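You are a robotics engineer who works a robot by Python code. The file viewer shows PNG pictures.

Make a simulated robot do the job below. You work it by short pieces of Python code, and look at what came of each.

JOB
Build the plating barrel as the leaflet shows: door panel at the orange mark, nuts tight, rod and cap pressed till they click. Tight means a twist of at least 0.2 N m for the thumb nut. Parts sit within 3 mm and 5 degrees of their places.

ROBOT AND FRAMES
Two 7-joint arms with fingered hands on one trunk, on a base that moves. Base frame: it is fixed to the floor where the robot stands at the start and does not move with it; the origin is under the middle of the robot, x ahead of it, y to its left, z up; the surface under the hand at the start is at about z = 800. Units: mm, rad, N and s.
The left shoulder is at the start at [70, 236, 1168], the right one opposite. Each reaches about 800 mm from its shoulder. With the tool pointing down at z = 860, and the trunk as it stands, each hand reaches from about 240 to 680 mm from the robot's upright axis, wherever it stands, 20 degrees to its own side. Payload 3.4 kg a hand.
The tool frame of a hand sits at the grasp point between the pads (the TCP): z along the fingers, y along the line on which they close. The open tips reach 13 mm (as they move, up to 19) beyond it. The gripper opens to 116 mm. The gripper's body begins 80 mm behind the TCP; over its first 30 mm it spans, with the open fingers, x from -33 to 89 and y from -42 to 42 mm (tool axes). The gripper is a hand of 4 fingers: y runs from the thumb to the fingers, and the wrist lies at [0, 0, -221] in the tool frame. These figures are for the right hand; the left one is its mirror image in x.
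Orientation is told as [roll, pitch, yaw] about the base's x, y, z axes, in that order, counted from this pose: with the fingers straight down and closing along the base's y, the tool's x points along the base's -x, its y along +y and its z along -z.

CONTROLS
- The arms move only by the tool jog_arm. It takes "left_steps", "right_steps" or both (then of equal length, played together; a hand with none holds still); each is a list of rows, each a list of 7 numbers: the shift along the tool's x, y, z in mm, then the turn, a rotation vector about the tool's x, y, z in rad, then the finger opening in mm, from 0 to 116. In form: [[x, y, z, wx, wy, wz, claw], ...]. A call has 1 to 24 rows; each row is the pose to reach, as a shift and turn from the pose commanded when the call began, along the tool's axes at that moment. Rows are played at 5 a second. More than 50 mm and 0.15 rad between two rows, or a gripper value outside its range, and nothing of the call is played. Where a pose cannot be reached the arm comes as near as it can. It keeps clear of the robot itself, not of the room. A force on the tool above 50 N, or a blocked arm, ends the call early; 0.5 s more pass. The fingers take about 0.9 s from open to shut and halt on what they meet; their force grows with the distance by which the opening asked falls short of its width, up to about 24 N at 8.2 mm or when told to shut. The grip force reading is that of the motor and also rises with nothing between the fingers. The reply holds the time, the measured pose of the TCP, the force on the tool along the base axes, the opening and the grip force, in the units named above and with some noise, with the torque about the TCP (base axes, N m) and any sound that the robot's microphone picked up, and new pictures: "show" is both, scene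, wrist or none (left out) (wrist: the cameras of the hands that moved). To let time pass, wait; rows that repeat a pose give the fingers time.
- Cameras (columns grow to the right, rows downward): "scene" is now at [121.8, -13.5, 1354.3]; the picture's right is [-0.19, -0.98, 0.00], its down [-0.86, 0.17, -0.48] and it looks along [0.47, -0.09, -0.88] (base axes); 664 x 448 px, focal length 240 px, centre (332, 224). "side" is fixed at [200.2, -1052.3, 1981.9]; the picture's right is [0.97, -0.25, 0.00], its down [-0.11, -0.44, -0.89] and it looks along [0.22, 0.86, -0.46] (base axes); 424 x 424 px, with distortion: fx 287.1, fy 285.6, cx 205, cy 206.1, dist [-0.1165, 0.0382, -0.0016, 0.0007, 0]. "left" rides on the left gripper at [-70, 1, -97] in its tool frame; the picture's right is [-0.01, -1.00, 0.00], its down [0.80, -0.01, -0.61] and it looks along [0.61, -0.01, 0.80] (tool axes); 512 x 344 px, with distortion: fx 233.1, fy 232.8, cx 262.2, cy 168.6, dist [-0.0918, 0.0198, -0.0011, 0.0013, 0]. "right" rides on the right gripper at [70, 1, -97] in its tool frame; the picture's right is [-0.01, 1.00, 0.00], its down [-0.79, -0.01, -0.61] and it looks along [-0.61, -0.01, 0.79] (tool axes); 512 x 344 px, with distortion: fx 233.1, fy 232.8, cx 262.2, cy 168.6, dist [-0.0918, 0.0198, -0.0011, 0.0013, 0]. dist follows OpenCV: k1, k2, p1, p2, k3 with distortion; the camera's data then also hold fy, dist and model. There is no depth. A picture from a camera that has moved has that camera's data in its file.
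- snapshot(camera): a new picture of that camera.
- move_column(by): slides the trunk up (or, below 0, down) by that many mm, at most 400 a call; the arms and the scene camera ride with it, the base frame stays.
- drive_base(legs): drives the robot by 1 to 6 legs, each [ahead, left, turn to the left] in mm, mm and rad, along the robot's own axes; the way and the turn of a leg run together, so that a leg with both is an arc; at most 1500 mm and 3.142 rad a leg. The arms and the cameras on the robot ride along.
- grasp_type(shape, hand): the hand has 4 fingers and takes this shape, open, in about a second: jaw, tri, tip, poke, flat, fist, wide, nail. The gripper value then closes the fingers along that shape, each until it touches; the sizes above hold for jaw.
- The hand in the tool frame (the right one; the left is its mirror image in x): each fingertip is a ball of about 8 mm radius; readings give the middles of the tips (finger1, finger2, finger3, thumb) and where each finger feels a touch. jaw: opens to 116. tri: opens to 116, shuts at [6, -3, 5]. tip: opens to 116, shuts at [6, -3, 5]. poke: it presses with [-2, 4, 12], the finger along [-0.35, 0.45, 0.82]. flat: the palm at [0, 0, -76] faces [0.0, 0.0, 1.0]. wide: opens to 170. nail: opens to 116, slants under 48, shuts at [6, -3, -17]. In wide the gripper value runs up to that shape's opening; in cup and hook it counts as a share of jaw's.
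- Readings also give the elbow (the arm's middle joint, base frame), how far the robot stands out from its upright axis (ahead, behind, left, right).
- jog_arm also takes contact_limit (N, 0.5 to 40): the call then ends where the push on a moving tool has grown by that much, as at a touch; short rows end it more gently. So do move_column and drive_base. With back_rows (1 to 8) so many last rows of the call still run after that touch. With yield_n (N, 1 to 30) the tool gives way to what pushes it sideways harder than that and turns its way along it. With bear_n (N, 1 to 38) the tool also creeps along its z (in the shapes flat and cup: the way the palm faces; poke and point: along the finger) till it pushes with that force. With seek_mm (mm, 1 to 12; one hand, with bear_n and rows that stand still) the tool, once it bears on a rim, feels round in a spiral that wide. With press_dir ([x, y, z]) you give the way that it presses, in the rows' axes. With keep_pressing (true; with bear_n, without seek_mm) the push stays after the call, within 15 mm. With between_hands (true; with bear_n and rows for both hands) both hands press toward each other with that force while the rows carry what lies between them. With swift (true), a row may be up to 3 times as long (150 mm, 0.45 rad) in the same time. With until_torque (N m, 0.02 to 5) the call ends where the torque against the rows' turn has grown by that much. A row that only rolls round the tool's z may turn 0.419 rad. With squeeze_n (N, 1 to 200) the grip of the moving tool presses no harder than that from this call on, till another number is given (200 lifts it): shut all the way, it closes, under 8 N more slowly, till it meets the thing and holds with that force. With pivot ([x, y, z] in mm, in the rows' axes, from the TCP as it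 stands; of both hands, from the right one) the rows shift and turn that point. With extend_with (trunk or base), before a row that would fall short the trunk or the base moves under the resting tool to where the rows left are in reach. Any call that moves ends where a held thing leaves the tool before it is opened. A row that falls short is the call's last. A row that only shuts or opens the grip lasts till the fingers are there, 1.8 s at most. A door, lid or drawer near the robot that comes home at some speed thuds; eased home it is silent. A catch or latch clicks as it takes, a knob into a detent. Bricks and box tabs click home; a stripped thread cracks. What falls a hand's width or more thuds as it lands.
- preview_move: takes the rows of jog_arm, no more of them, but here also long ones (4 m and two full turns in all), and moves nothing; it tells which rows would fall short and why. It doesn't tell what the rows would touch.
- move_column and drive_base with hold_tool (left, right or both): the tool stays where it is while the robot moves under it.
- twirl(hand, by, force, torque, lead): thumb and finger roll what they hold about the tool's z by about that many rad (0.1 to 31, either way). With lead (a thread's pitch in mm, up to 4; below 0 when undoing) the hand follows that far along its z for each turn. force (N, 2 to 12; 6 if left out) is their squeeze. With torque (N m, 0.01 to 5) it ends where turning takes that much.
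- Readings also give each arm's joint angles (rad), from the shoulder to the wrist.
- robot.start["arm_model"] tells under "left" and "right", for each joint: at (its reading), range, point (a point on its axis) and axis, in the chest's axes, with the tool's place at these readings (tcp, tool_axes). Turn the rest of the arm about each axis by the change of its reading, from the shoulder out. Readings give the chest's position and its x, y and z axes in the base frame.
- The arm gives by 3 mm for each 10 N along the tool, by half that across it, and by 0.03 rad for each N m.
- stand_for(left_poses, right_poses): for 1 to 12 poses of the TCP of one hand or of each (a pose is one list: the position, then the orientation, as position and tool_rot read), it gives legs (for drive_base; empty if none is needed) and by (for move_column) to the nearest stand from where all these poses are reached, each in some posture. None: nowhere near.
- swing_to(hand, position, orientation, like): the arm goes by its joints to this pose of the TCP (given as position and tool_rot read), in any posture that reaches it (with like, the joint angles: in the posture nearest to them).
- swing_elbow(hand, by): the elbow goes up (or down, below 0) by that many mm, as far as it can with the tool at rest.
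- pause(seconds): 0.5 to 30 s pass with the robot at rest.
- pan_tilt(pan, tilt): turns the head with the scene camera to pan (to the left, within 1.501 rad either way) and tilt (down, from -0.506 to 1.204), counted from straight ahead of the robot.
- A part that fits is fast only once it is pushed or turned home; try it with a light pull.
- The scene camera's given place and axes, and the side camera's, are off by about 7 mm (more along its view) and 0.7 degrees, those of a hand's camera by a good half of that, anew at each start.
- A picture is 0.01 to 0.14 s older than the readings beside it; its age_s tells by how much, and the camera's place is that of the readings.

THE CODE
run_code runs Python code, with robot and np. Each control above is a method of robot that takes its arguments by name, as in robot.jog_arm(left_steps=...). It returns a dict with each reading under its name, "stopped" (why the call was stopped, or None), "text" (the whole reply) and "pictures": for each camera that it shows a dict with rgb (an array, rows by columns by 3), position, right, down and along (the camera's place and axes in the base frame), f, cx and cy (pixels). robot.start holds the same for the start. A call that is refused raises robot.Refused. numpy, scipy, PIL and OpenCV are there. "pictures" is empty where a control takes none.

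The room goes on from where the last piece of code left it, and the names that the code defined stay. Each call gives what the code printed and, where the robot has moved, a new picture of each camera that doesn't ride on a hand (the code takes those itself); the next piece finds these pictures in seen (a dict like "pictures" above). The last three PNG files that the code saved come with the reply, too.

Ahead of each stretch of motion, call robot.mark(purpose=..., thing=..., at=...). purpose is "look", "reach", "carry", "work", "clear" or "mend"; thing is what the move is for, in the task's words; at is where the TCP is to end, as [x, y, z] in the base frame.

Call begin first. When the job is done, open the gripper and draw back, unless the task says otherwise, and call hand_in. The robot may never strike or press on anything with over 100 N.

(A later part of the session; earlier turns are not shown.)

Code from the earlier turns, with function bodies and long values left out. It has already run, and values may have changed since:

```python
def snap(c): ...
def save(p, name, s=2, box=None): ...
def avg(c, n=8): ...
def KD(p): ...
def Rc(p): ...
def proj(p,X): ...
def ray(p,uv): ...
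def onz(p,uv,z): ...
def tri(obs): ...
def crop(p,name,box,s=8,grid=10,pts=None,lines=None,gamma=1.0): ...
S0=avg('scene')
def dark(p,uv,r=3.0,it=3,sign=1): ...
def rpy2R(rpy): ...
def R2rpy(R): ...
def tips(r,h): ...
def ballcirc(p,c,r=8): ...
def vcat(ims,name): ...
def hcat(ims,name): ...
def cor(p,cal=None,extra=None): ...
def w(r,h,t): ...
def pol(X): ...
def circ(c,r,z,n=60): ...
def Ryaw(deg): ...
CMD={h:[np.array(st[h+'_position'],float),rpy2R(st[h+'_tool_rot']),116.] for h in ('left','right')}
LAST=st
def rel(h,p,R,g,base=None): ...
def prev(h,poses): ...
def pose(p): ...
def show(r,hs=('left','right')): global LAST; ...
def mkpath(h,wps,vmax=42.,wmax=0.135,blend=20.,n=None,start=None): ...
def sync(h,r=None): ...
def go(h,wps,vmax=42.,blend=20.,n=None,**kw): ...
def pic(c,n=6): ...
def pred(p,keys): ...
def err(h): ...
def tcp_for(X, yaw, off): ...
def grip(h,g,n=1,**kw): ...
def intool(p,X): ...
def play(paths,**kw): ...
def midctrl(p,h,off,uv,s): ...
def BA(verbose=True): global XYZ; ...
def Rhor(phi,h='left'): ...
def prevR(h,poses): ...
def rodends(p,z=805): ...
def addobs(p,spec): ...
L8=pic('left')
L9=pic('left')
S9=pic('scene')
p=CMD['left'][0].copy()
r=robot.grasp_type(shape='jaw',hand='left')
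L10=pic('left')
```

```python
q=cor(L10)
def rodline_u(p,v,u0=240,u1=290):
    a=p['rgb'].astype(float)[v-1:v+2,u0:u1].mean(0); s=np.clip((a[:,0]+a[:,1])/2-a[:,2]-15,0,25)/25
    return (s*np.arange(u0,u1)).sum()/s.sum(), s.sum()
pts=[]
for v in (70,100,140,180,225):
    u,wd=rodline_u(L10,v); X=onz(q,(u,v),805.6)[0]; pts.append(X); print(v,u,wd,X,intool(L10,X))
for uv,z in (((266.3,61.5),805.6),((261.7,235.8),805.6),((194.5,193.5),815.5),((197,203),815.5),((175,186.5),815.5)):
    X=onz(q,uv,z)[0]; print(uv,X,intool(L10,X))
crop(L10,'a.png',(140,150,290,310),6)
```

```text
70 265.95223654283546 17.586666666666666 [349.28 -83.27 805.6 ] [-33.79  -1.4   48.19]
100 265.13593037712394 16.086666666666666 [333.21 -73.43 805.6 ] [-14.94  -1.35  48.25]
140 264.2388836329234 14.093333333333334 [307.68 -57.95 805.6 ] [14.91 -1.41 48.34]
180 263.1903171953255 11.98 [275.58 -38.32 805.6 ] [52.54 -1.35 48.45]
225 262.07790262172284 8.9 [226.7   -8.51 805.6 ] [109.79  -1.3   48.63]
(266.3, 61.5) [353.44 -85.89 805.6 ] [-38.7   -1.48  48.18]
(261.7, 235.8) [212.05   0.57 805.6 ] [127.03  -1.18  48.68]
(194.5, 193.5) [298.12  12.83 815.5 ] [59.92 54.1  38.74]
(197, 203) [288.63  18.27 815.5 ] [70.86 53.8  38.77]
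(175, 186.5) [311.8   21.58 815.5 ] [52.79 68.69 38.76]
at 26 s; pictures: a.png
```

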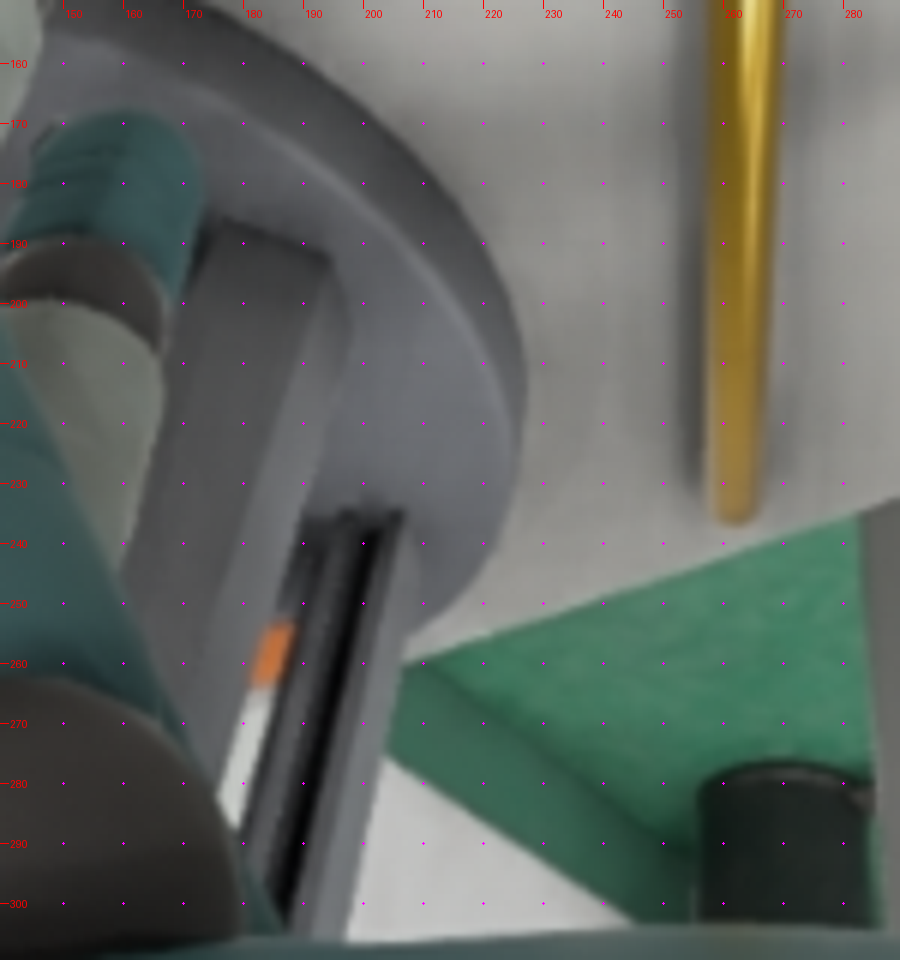

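```python
e=err('left'); Rl=CMD['left'][1]
T=np.array(LAST['left_position'])+Rl@np.array([24,-1.4,0]); T[2]=817.5
p=CMD['left'][0].copy(); Rn=Ryaw(-31.4)
rows=[(p,Rn,80),(p+[0,0,-1],Rn,45),(p+(T-e-p)*[.2,.2,.15],Rn,22),(p+(T-e-p)*[.6,.6,.35],Rn,18),(p+(T-e-p)*[.9,.9,.6],Rn,18),(p+(T-e-p)*[1,1,.85],Rn,18),(T-e,Rn,18)]
r=play({'left':rows}); print(T,err('left'))
r=grip('left',18,n=7,bear_n=5); sync('left')
L11=pic('left'); save(L11,'a.png',2.5)
```

```text
t 28.2 stopped: None
  left pos [301.2, -55.6, 817.4] rpy [  0.17   0.17 -31.34] F [-0.4, -1.1, -0.3] T [0.03, 0.0, 0.01] w 17.5 gf 0.0 
    tips [[-18.6, 16.7, 4.1], [19.0, 16.2, 4.2], [18.8, -17.5, 4.2], [-19.0, -16.4, 5.0]] 
    q [1.449, 0.093, -1.883, 1.859, -1.789, 1.302, -0.3] elb [341.8, 234.1, 1124.3]
  + left joints allow a turn about the tool's z of : [2.618, -3.84]
[299.97 -53.41 817.5 ] [-0.57 -0.69  0.5 ]
t 29.7 stopped: None
  left pos [300.7, -54.1, 813.3] rpy [  0.17   0.17 -31.34] F [0.1, -1.1, 4.6] T [0.02, 0.04, -0.02] w 18.2 gf 0.0 
    tips [[-19.1, 17.4, 4.2], [19.1, 17.5, 4.6], [19.2, -17.2, 5.2], [-18.8, -16.7, 5.4]] 
    q [1.443, 0.093, -1.89, 1.857, -1.796, 1.297, -0.3] elb [340.5, 233.9, 1123.7]
  + left_mean force : [-0.18, -0.05, 2.95]
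  + left_touch : [[-18.8, 19.7, 13.4], [17.9, 18.9, 13.9], [18.0, -17.6, 13.8], [-19.9, -17.6, 13.7]]
  + right_mean force : [0.11, -0.2, -0.21]
  + left joints allow a turn about the tool's z of : [2.618, -3.84]
at 30 s; pictures: scene, side, a.png
```

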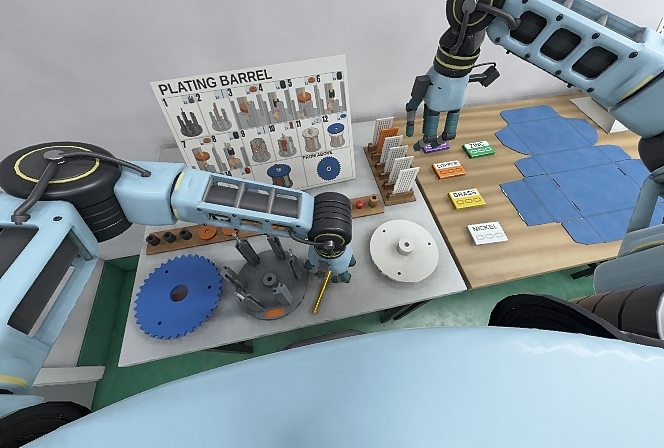

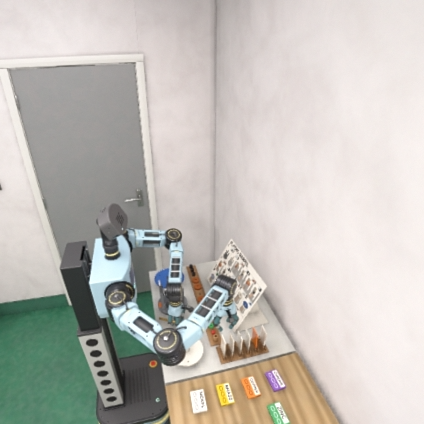

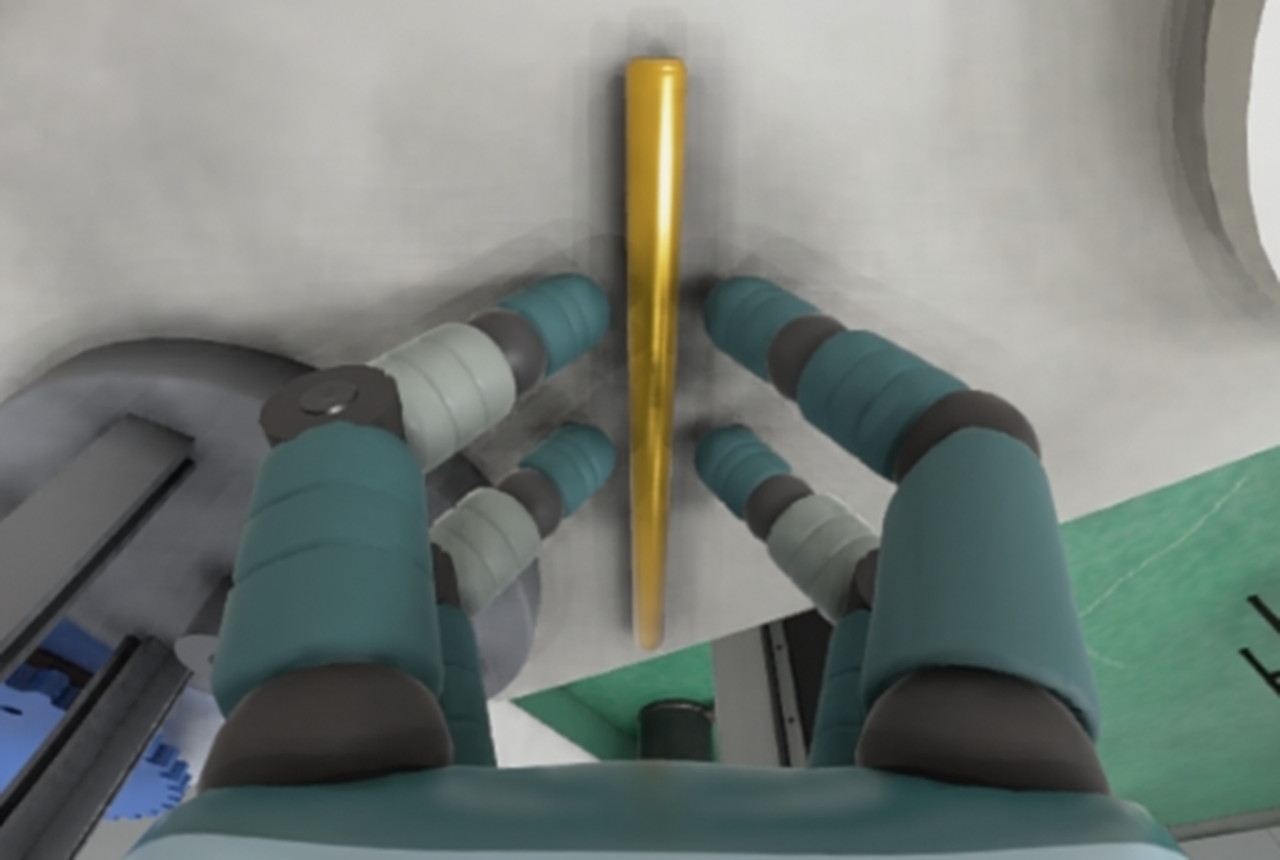

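```python
r=play({'left':[(CMD['left'][0].copy(),CMD['left'][1].copy(),g) for g in (18,18,18,12,6,0,0,0,0,0)]},bear_n=8,squeeze_n=20); sync('left')
L12=pic('left'); save(L12,'a.png',2.5)
```

```text
t 32.7 stopped: None
  left pos [301.9, -55.5, 812.2] rpy [  0.17  -0.06 -31.17] F [-0.7, 2.3, 9.1] T [-0.02, 0.0, 0.01] w 14.0 gf 4.7 
    tips [[-19.8, 10.1, 2.9], [19.3, 9.7, 3.0], [19.3, -10.0, 3.1], [-19.1, -11.3, 2.6]] 
    q [1.44, 0.089, -1.892, 1.85, -1.799, 1.293, -0.302] elb [340.2, 232.4, 1122.9]
  + left_mean force : [-0.21, 1.13, 7.02]
  + left_touch : [[-19.4, 4.1, 5.1], [18.8, 4.1, 4.1], [17.9, -4.8, 6.2], [-18.4, -8.0, 7.8]]
  + right_mean force : [0.04, 0.04, -0.01]
  + left joints allow a turn about the tool's z of : [2.618, -3.84]
at 33 s; pictures: scene, side, a.png
```

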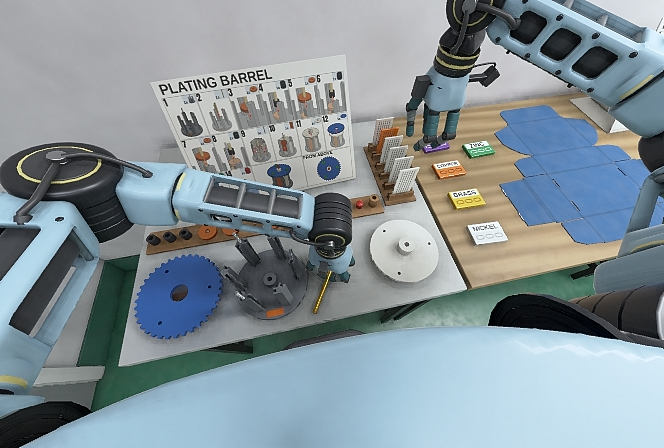

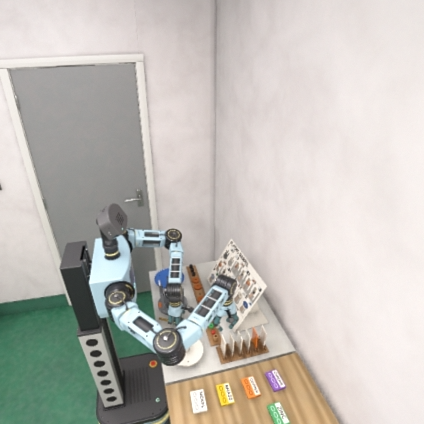

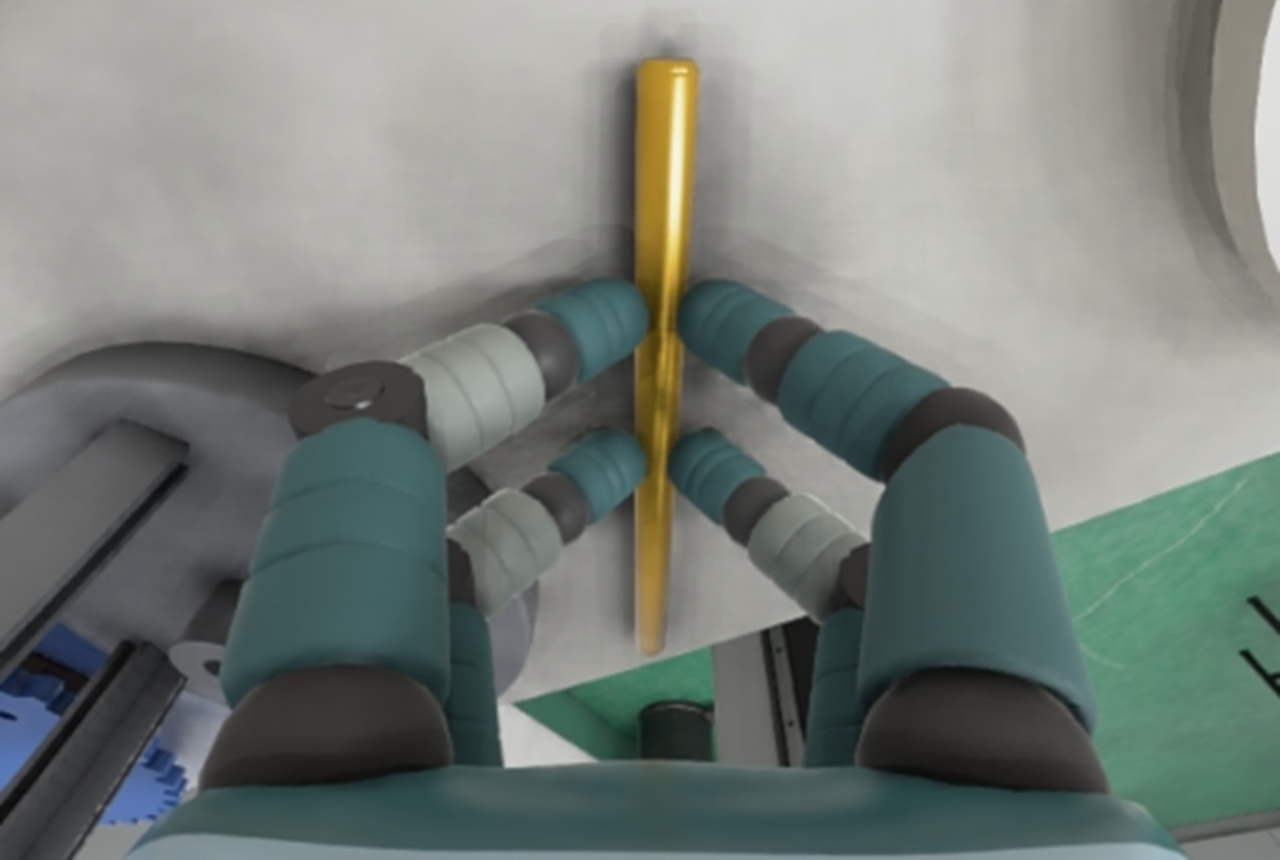

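```python
p=CMD['left'][0].copy()
r=play({'left':[(p+[0,0,0.5],CMD['left'][1],0)]*4})
if r['left_grasp_force']>12:
    r=play({'left':[(p+[0,0,z],CMD['left'][1],0) for z in (2,4,7,10,10,10)]})
L13=pic('left'); save(L13,'a.png',2.5)
```

```text
t 33.6 stopped: None
  left pos [301.7, -55.3, 812.4] rpy [  0.17  -0.06 -31.17] F [-0.2, 0.4, 5.1] T [-0.02, 0.02, 0.04] w 13.9 gf 4.8 
    tips [[-19.8, 10.1, 2.9], [19.3, 9.7, 3.0], [19.5, -10.8, 2.0], [-18.9, -12.5, 3.6]] 
    q [1.44, 0.091, -1.892, 1.854, -1.799, 1.293, -0.298] elb [340.6, 235.6, 1126.7]
  + left_mean force : [-0.03, 0.94, 5.67]
  + left_touch : [[-19.2, 4.3, 6.2], [19.1, 3.7, 5.5], [19.1, -4.6, 6.2], [-19.1, -5.8, 6.1]]
  + right_mean force : [0.31, -0.24, -0.32]
  + left joints allow a turn about the tool's z of : [2.618, -3.84]
at 34 s; pictures: scene, side, a.png
```

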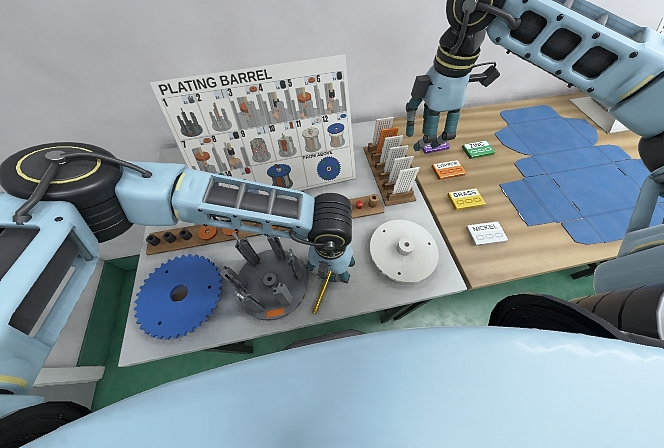

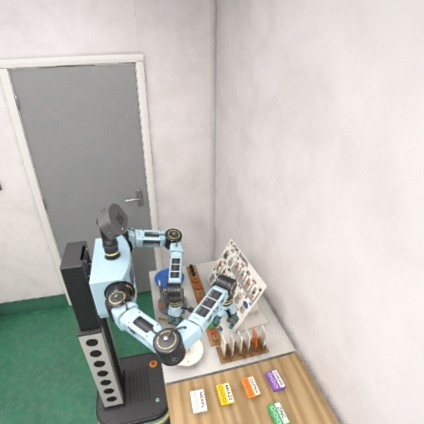

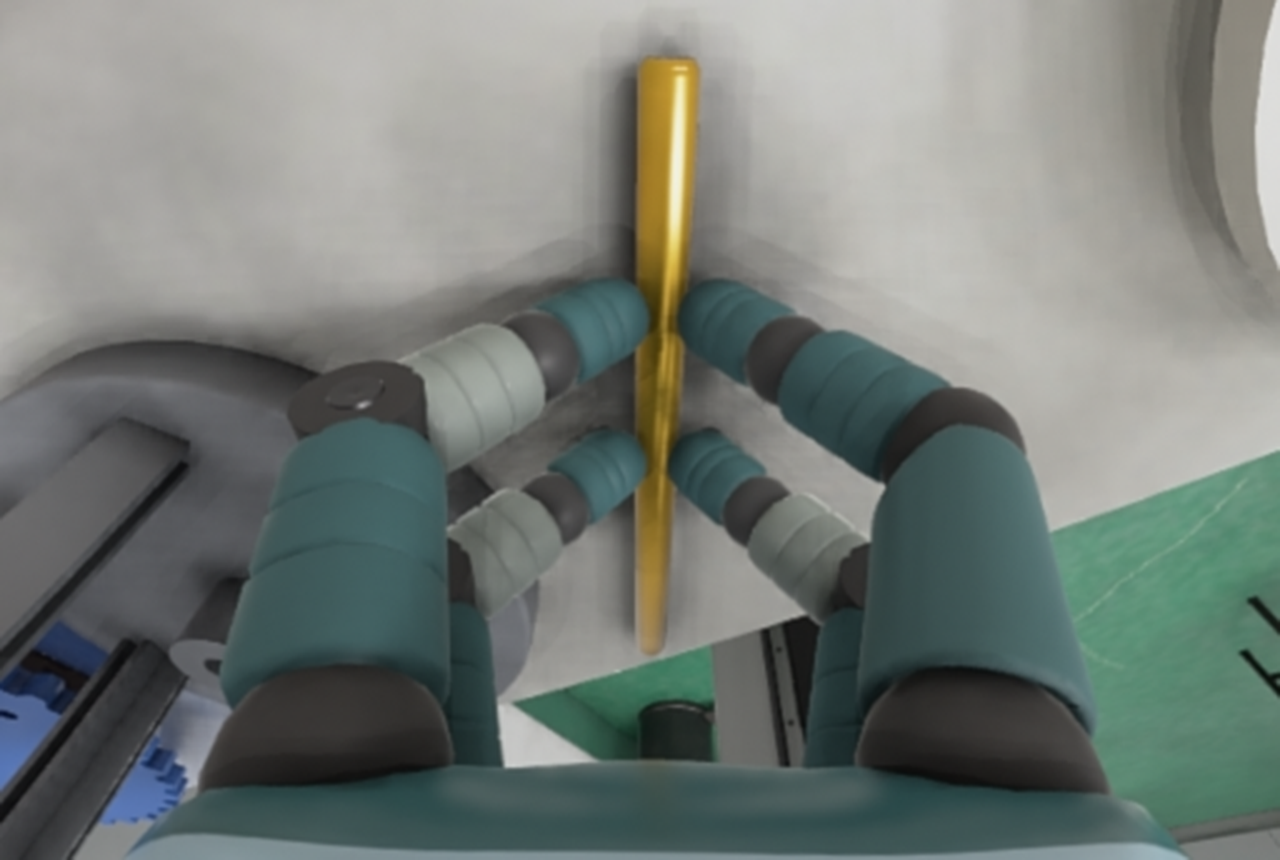

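```python
p=CMD['left'][0].copy()
r=play({'left':[(p+[0,0,z],CMD['left'][1],0) for z in (0.7,1.4,2.1,2.8,3.5,3.5,3.5)]})
L13=pic('left'); save(L13,'a.png',2.5)
```

```text
t 35.2 stopped: None
  left pos [303.0, -54.3, 814.3] rpy [  0.17   0.06 -31.17] F [-0.4, -0.1, -0.5] T [0.0, 0.02, -0.01] w 13.4 gf 5.1 
    tips [[-18.5, 8.9, 3.6], [19.3, 9.7, 3.0], [18.9, -10.2, 3.5], [-18.9, -12.5, 3.6]] 
    q [1.443, 0.094, -1.89, 1.857, -1.796, 1.297, -0.302] elb [340.3, 233.6, 1127.6]
  + left_mean force : [-0.03, 0.04, -0.48]
  + left_touch : [[-18.4, 3.5, 5.8], [18.6, 4.5, 5.8], [18.1, -4.2, 6.4], [-19.1, -5.3, 7.0]]
  + right_mean force : [0.26, -0.19, 0.18]
  + left joints allow a turn about the tool's z of : [2.618, -3.84]
at 35 s; pictures: scene, side, a.png
```

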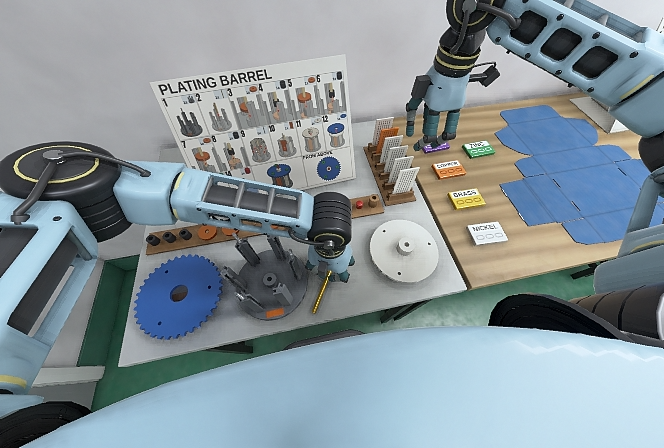

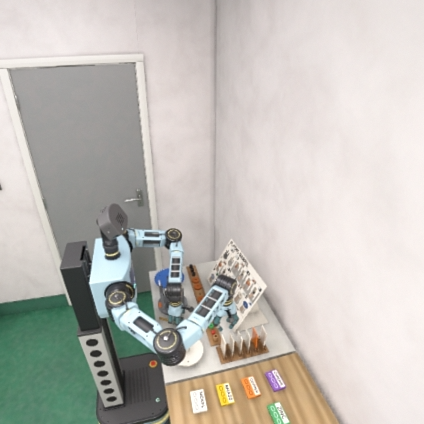

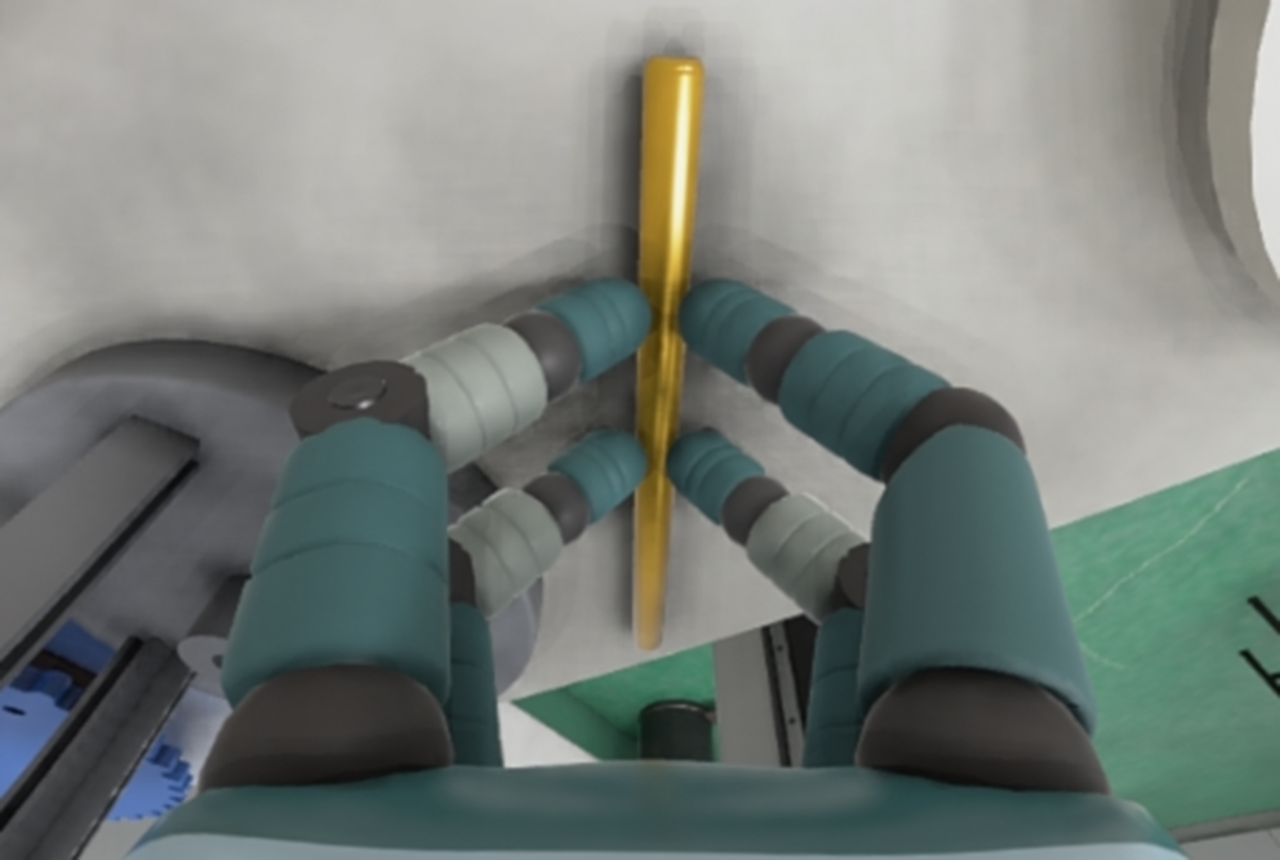

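```python
p=CMD['left'][0].copy()
r=play({'left':[(p+[0,0,z],CMD['left'][1],0) for z in (1,2.5,4,5.5,7,7,7,7,7)]})
L14=pic('left'); save(L14,'a.png',2.5)
```

```text
t 36.7 stopped: stopped in row 6 (left hand): the held thing left the tool; the commanded pose is now the measured one
  left pos [300.6, -54.8, 819.0] rpy [  0.11   0.   -31.23] F [-0.4, -0.6, 3.3] T [-0.04, 0.02, -0.05] w 0.0 gf 5.1 
    tips [[-18.7, 7.1, 5.4], [19.1, 7.4, 5.8], [19.4, -6.9, 4.0], [-18.1, -9.5, 5.5]] 
    q [1.452, 0.096, -1.88, 1.866, -1.787, 1.306, -0.3] elb [341.0, 234.0, 1128.3]
  + left_touch : [[-18.7, 0.5, 8.0], [18.0, 2.2, 9.2], [19.1, -1.5, 8.7], [-18.8, -4.3, 10.2]]
  + left joints allow a turn about the tool's z of : [2.618, -3.84]
  + stopped in row 6 (left hand) : the held thing left the tool; the commanded pose is now the measured one
at 37 s; pictures: scene, side, a.png
```

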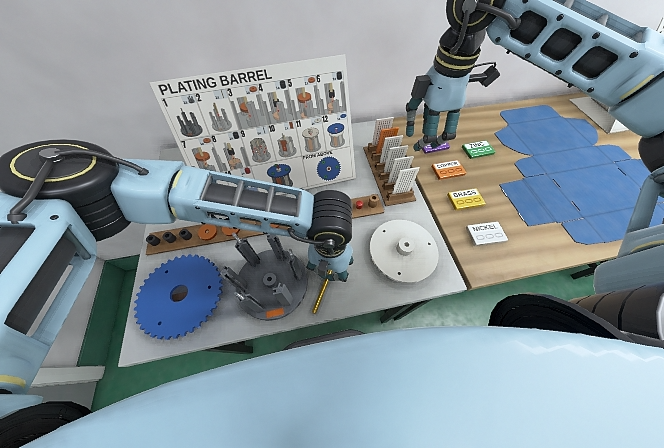

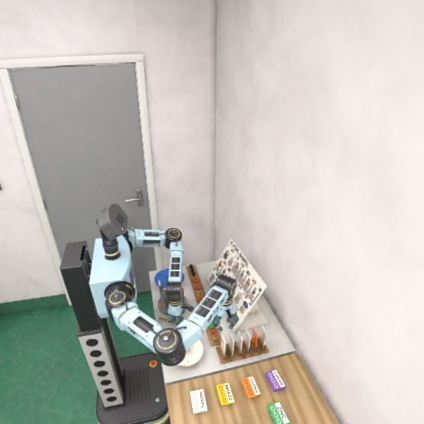

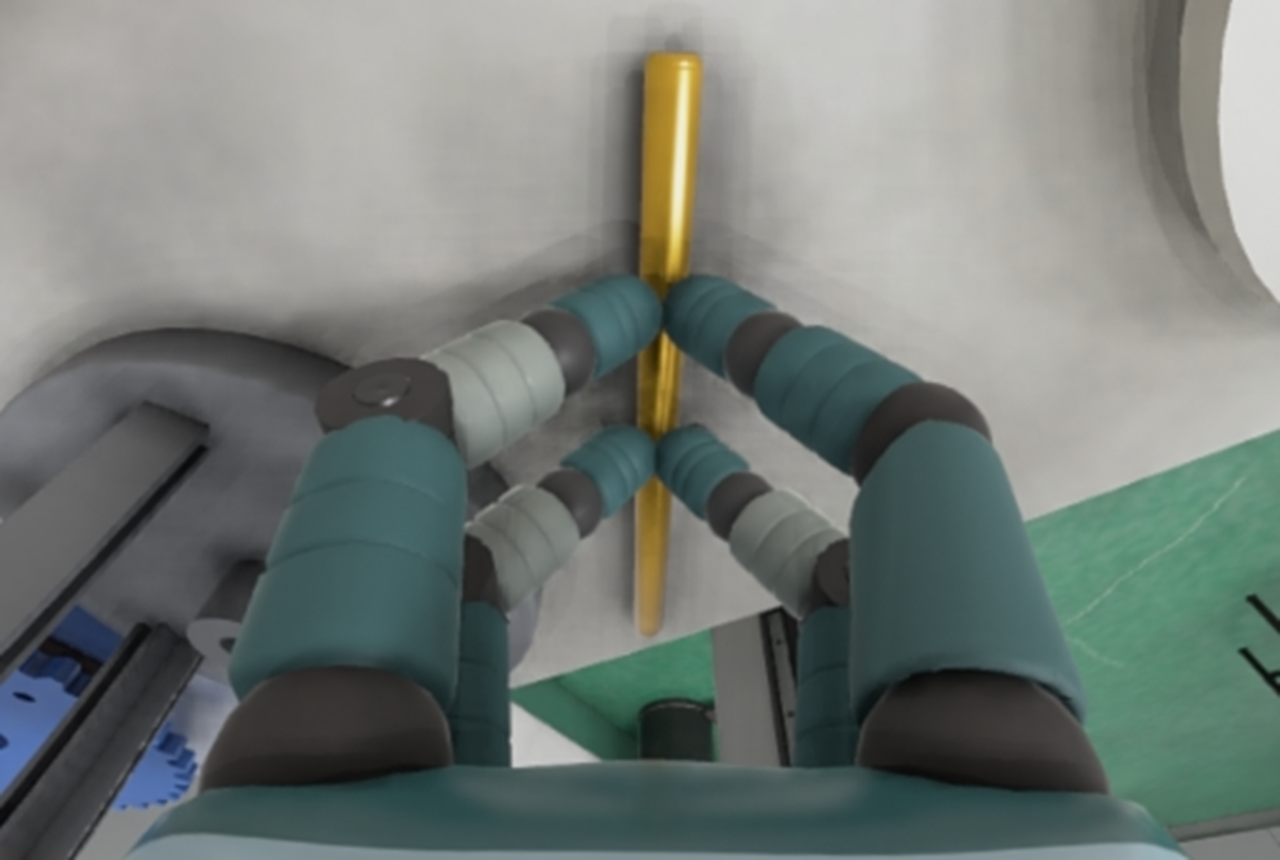

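```python
q=cor(L14)
A=onz(q,(269.3,21.8),805.2)[0]; B=onz(q,(259.8,253.3),805.2)[0]
print(A,B,intool(L14,A),intool(L14,B),np.linalg.norm(A-B))
d=(A-B)/np.linalg.norm(A-B); yawrod=np.degrees(np.arctan2(d[1],d[0])); mid=A-d*82.5; print(yawrod,mid)
p=CMD['left'][0].copy(); Rn=Ryaw(yawrod)
T=np.array([mid[0],mid[1],816.0])
r=play({'left':[(p+[0,0,2],Rn,8),(p+[0,0,3],Rn,17),(p+(T-p)*[.4,.4,0]+[0,0,2],Rn,17),(p+(T-p)*[.85,.85,0],Rn,17),(T,Rn,17)]},contact_limit=6,squeeze_n=200); print(T,err('left'))
r=grip('left',17,n=5,bear_n=2); sync('left')
L15=pic('left'); save(L15,'a.png',2.5)
```

```text
[352.82 -88.98 805.2 ] [213.03  -0.96 805.2 ] [-62.37  -2.18  13.8 ] [102.8    0.61  13.8 ] 165.19384255129168
-32.194387180220474 [283.01 -45.02 805.2 ]
t 38.8 stopped: None
  left pos [282.5, -45.2, 813.7] rpy [  0.23   0.06 -32.49] F [-0.5, -0.3, 0.8] T [0.0, 0.0, -0.01] w 16.9 gf 0.1 
    tips [[-19.0, 15.6, 5.5], [19.1, 17.3, 4.2], [18.7, -16.2, 5.5], [-19.1, -17.9, 5.0]] 
    q [1.447, 0.113, -1.904, 1.937, -1.82, 1.3, -0.258] elb [342.0, 241.0, 1126.3]
  + left joints allow a turn about the tool's z of : [2.793, -3.665]
[283.01 -45.02 816.  ] [-0.51 -0.18 -2.3 ]
t 40.2 stopped: None
  left pos [283.4, -46.0, 814.3] rpy [  0.11   0.17 -32.37] F [-0.1, -0.4, 1.3] T [-0.04, -0.01, 0.01] w 17.2 gf 0.0 
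    tips [[-19.0, 15.6, 5.5], [19.1, 17.3, 4.2], [18.7, -16.2, 5.5], [-19.2, -16.8, 4.1]] 
    q [1.445, 0.113, -1.904, 1.936, -1.82, 1.299, -0.26] elb [340.3, 242.8, 1125.8]
  + left_mean force : [0.4, 0.15, 1.71]
  + left_touch : [[-19.9, 18.1, 14.4], None, [15.7, -17.2, 13.5], [-21.2, -17.0, 14.9]]
  + right_mean force : [-0.07, 0.03, -0.02]
  + left joints allow a turn about the tool's z of : [2.793, -3.665]
at 40 s; pictures: scene, side, a.png
```

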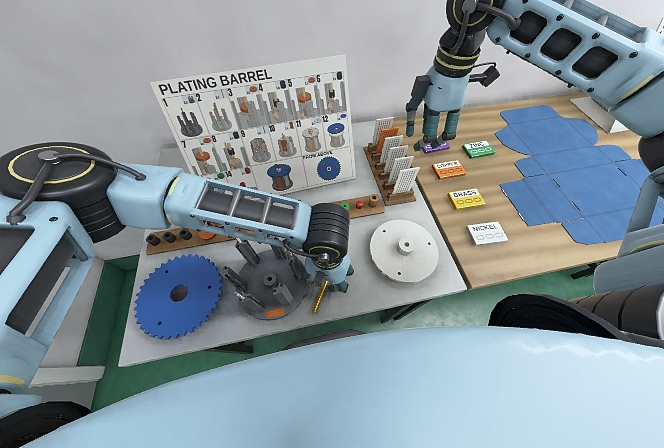

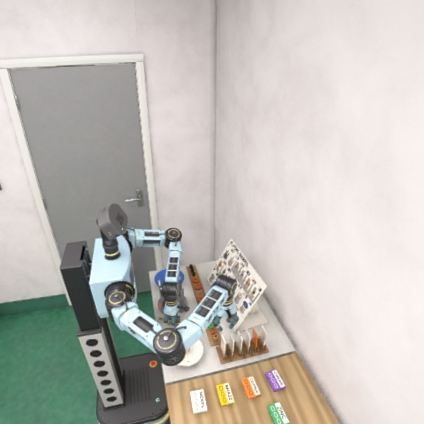

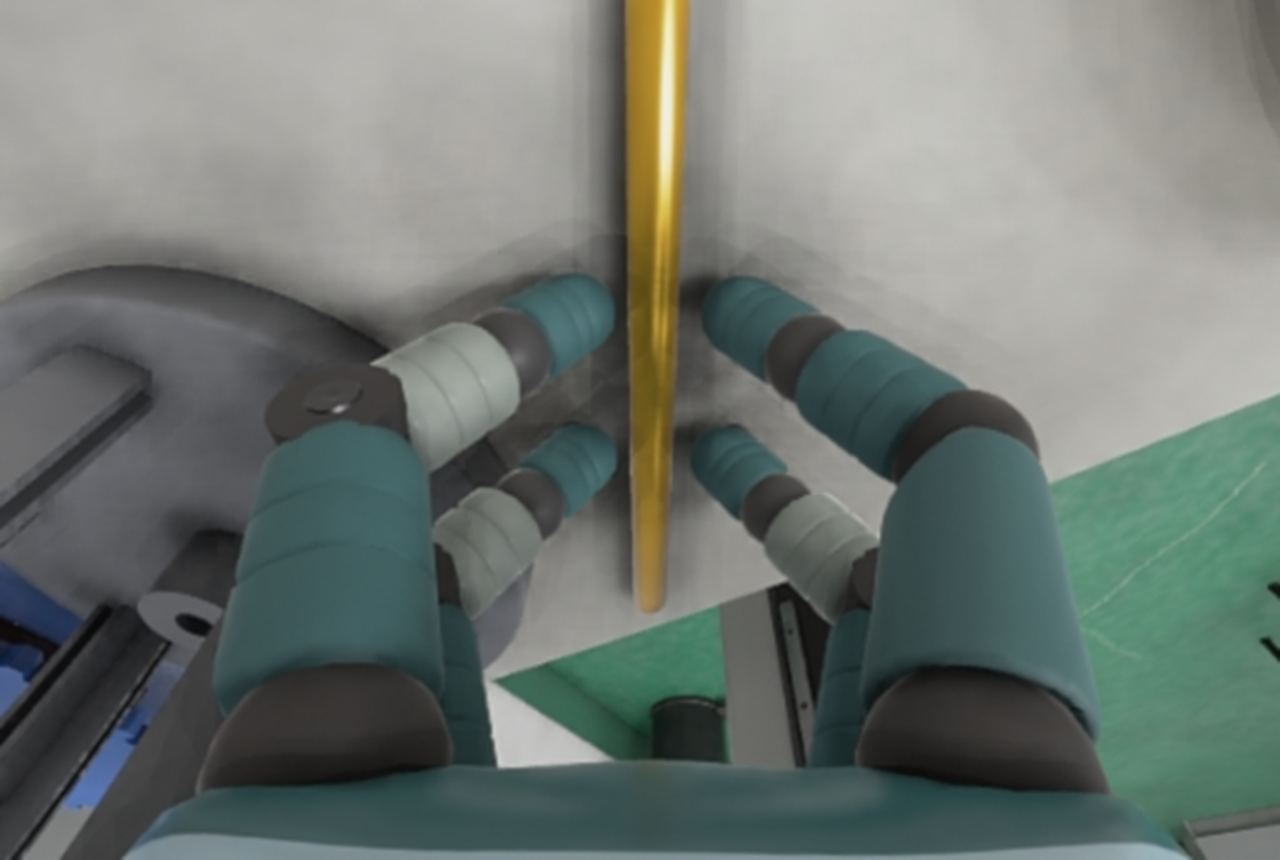

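```python
r=grip('left',0,n=5)
L16=pic('left'); save(L16,'a.png',2.5)
```

```text
t 41.8 stopped: None
  left pos [282.1, -45.7, 818.3] rpy [  0.11   0.11 -32.31] F [0.1, 0.6, 12.4] T [-0.03, -0.02, 0.0] w 5.6 gf 19.1 
    tips [[-19.7, 5.0, 1.6], [18.6, 4.8, 2.0], [19.0, -5.3, 2.0], [-19.7, -5.1, 2.3]] 
    q [1.45, 0.113, -1.899, 1.937, -1.815, 1.304, -0.26] elb [341.4, 238.4, 1124.5]
  + left_mean force : [0.24, 0.49, 5.59]
  + left_touch : [[-19.1, 3.3, 8.8], [17.8, 3.9, 8.5], [18.9, -2.6, 8.2], [-18.6, -2.4, 7.7]]
  + right_mean force : [-0.01, 0.08, -0.05]
  + left joints allow a turn about the tool's z of : [2.793, -3.665]
at 42 s; pictures: scene, side, a.png
```

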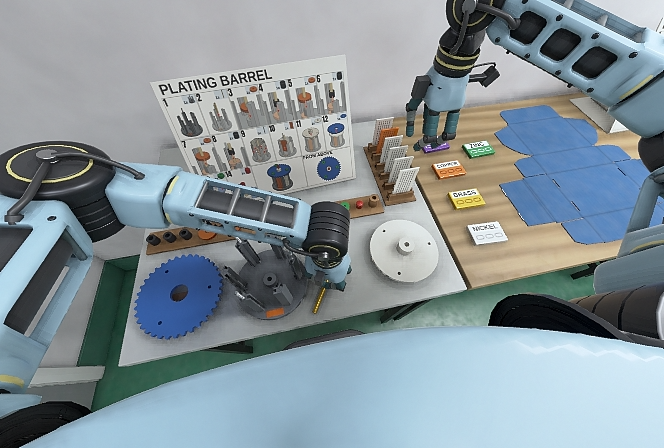

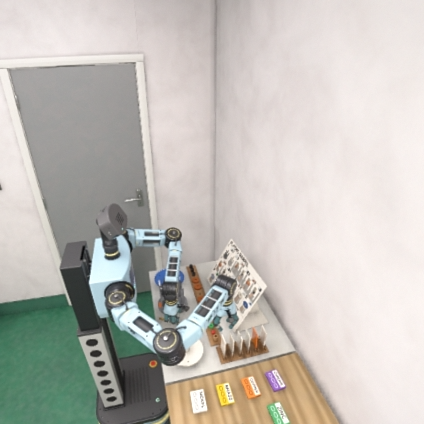

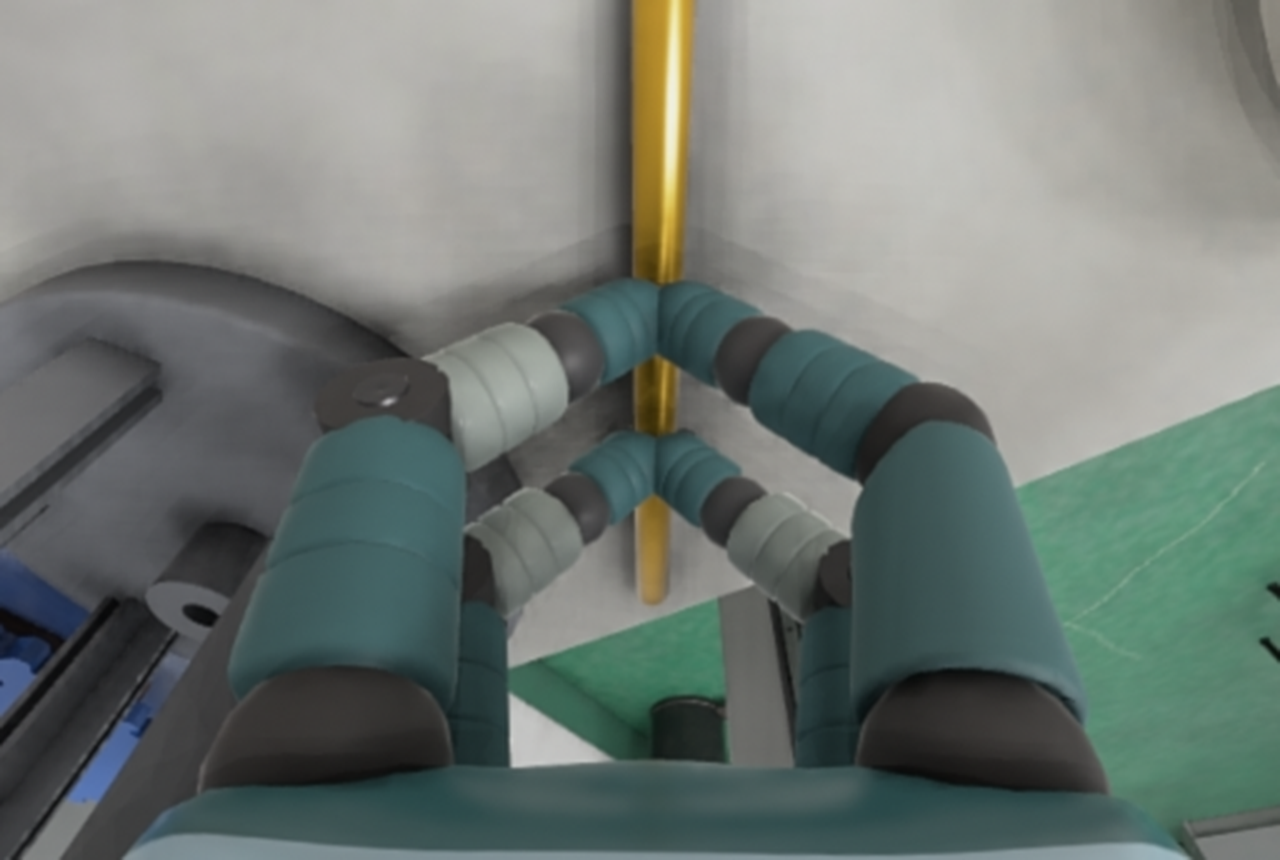

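```python
S16=pic('scene')
q=cor(S16)
# table front edge: grey/green transition
a=S16['rgb'].astype(float)
for u in (290,310,330,350,370,420):
    col=a[285:335,u]; g=(col[:,1]-col[:,0]); br=col.sum(1)
    i=np.argmax(-(np.diff(br))*(np.arange(49)>5)); 
    print(u,285+i+.5,onz(q,(u,285+i+.5),799.7)[0])
q=cor(L16)
a=L16['rgb'].astype(float)
for u in (225,240,280,430,470,500):
    col=a[140:280,u]; g=(col[:,1]-col[:,0]); i=np.argmax(g>14)
    print(u,140+i-.5,onz(q,(u,140+i-.5),799.7)[0])
for y in (-50,-80,-110):
    print(y,robot.stand_for(right_poses=[pose((162,y,810,0)),pose((162,y,870,0))])['text'])
    print(prevR('right',[((330,-230,1000),45),((200,y-60,900),0),((162,y,810),0)]))
print(onz(cor(S0),[(208,209.5),(355.5,177.5)],800))
```

```text
290 329.5 [193.    53.26 799.7 ]
310 323.5 [195.97  10.21 799.7 ]
330 320.5 [193.08 -32.66 799.7 ]
350 316.5 [192.14 -76.56 799.7 ]
370 311.5 [ 193.17 -121.79  799.7 ]
420 300.5 [ 192.78 -237.78  799.7 ]
225 258.5 [198.79  45.51 799.7 ]
240 177.5 [269.35 -20.8  799.7 ]
280 139.5 [280.44 -56.12 799.7 ]
430 184.5 [ 197.19 -126.69  799.7 ]
470 168.5 [ 197.28 -152.7   799.7 ]
500 157.5 [ 196.39 -171.09  799.7 ]
-50 legs: []
by: 100.0
right hand would fall short: row 2, 3 (row 2: joint 4 at its end (1 is at the shoulder); short by 159.0 mm and 0.611 rad; the last pose is in reach with the trunk moved by 50.0 mm; with extend_with the robot looks for a place from which the rows are in reach)
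right fingertips at the last pose, as now bent (base frame): [[144.0, -30.0, 805.0], [182.0, -30.0, 805.0], [182.0, -72.0, 805.0], [144.0, -72.0, 805.0]]
-80 legs: []
by: 100.0
right hand would fall short: row 2, 3 (row 2: joint 4 at its end (1 is at the shoulder); short by 147.0 mm and 0.611 rad; the last pose is in reach with the trunk moved by 50.0 mm; with extend_with the robot looks for a place from which the rows are in reach)
right fingertips at the last pose, as now bent (base frame): [[144.0, -60.0, 805.0], [182.0, -60.0, 805.0], [182.0, -102.0, 805.0], [144.0, -102.0, 805.0]]
-110 legs: []
by: 100.0
right hand would fall short: row 2, 3 (row 2: joint 4 at its end (1 is at the shoulder); short by 137.0 mm and 0.611 rad; the last pose is in reach with the trunk moved by 50.0 mm; with extend_with the robot looks for a place from which the rows are in reach)
right fingertips at the last pose, as now bent (base frame): [[144.0, -90.0, 805.0], [182.0, -90.0, 805.0], [182.0, -132.0, 805.0], [144.0, -132.0, 805.0]]
[[ 536.77  233.93  800.  ]
 [ 565.18 -185.5   800.  ]]
at 42 s; pictures: scene, side
```

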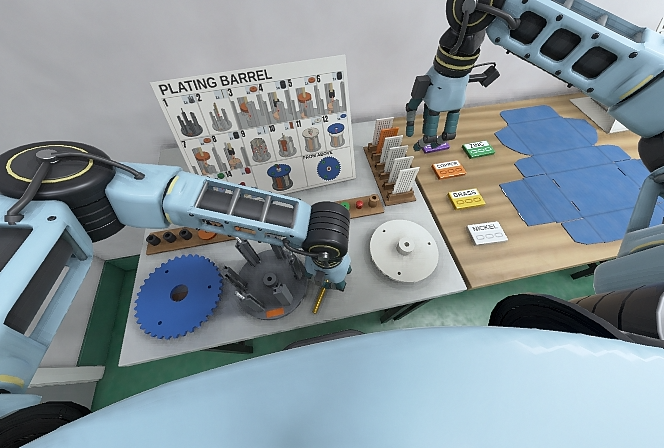

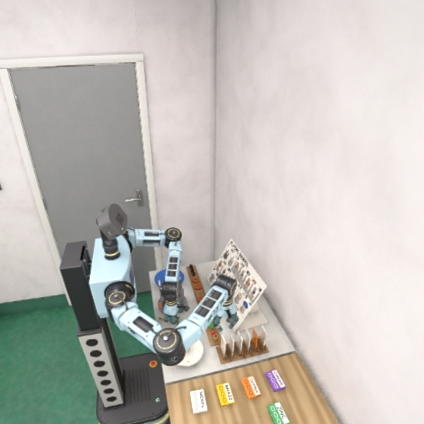

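```python
p=CMD['left'][0].copy(); Rn=CMD['left'][1].copy(); xh=Rn[:,0]
T=p-45*xh+[0,0,1.5]
r=play({'left':[(p+[0,0,2],Rn,9),(p+[0,0,2],Rn,16),(p+[0,0,2],Rn,17),(p+(T-p)*.25+[0,0,1.5],Rn,17),(p+(T-p)*.7+[0,0,.5],Rn,17),(T,Rn,17)]})
L17=pic('left'); save(L17,'a.png',2.5)
```

```text
t 43.9 stopped: None
  left pos [321.4, -69.9, 814.4] rpy [  0.17   0.4  -32.37] F [0.0, -0.5, 1.3] T [0.01, 0.04, -0.04] w 15.4 gf 0.1 
    tips [[-18.9, 17.2, 4.3], [19.0, 16.5, 5.8], [18.6, -16.5, 5.0], [-18.8, -16.6, 4.3]] 
    q [1.435, 0.045, -1.871, 1.744, -1.763, 1.302, -0.393] elb [339.4, 219.9, 1124.5]
  + left_touch : [None, [23.4, 17.9, 14.1], None, None]
  + left joints allow a turn about the tool's z of : [2.618, -3.491]
at 44 s; pictures: scene, side, a.png
```

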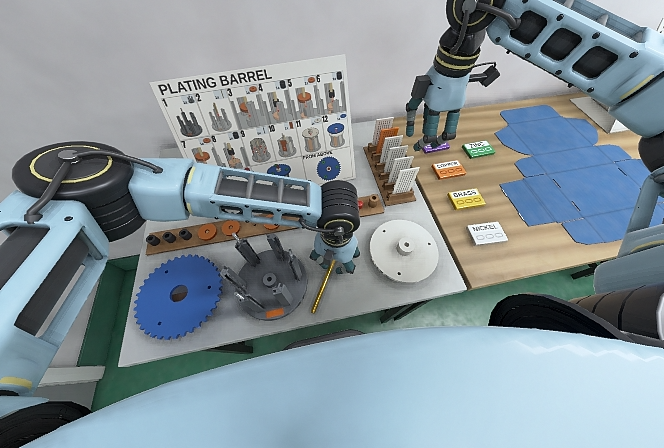

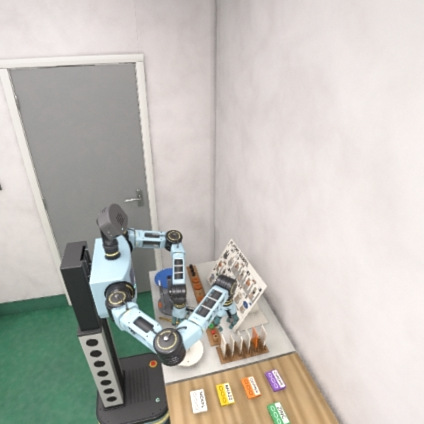

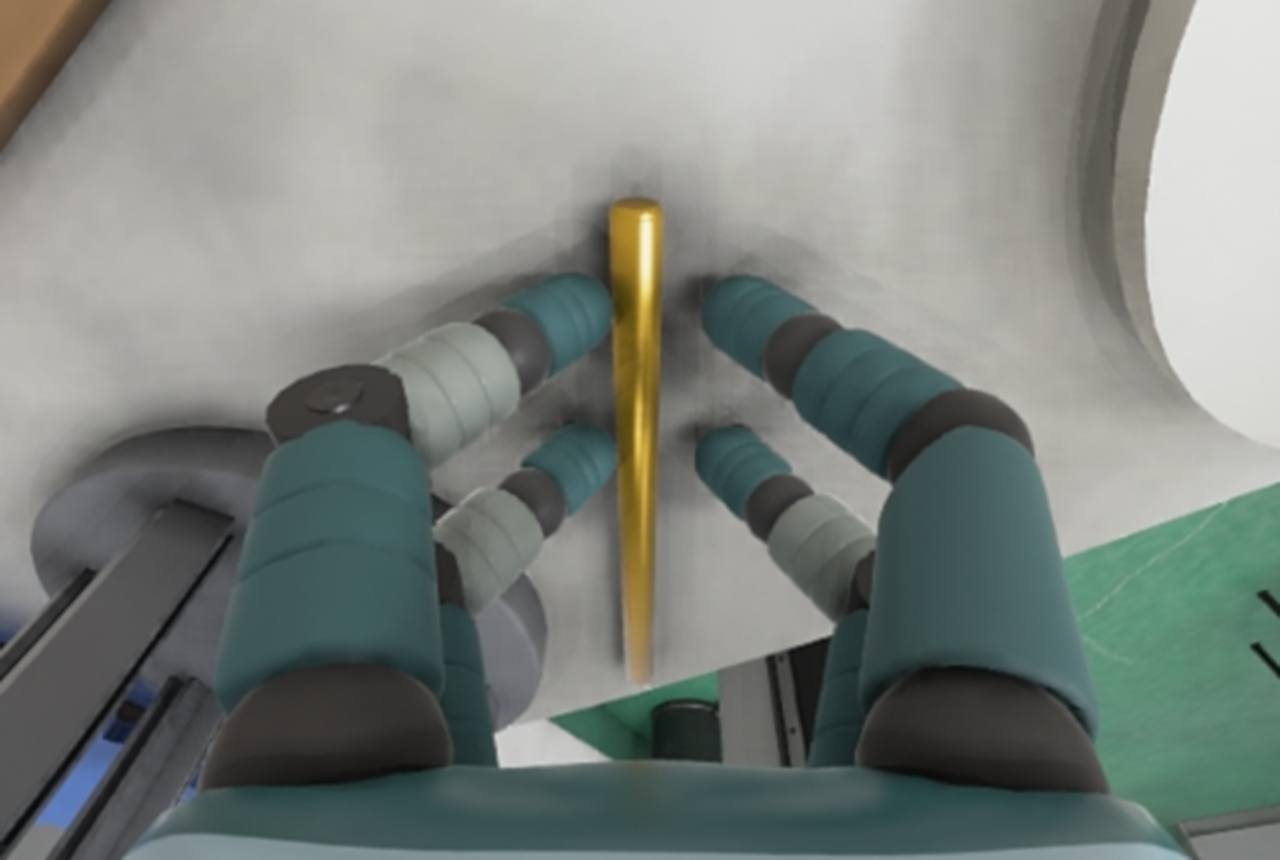

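```python
r=play({'left':[(CMD['left'][0]+[0,0,.5],CMD['left'][1].copy(),g) for g in (10,5,0,0,0)]},squeeze_n=3)
L18=pic('left'); q=cor(L18)
crop(L18,'a.png',(220,60,300,300),4)
```

```text
t 45.0 stopped: stopped in row 2 (left hand): the held thing left the tool; the commanded pose is now the measured one
  left pos [320.2, -70.8, 813.2] rpy [  0.11   0.11 -32.37] F [-0.4, -0.3, -0.6] T [-0.01, 0.02, 0.01] w 13.2 gf 2.5 
    tips [[-19.9, 11.5, 2.0], [18.6, 10.3, 3.3], [18.5, -11.5, 3.7], [-19.0, -11.5, 3.0]] 
    q [1.436, 0.049, -1.871, 1.749, -1.765, 1.3, -0.391] elb [340.0, 222.1, 1123.6]
  + left joints allow a turn about the tool's z of : [2.618, -3.491]
  + stopped in row 2 (left hand) : the held thing left the tool; the commanded pose is now the measured one
at 45 s; pictures: scene, side, a.png
```

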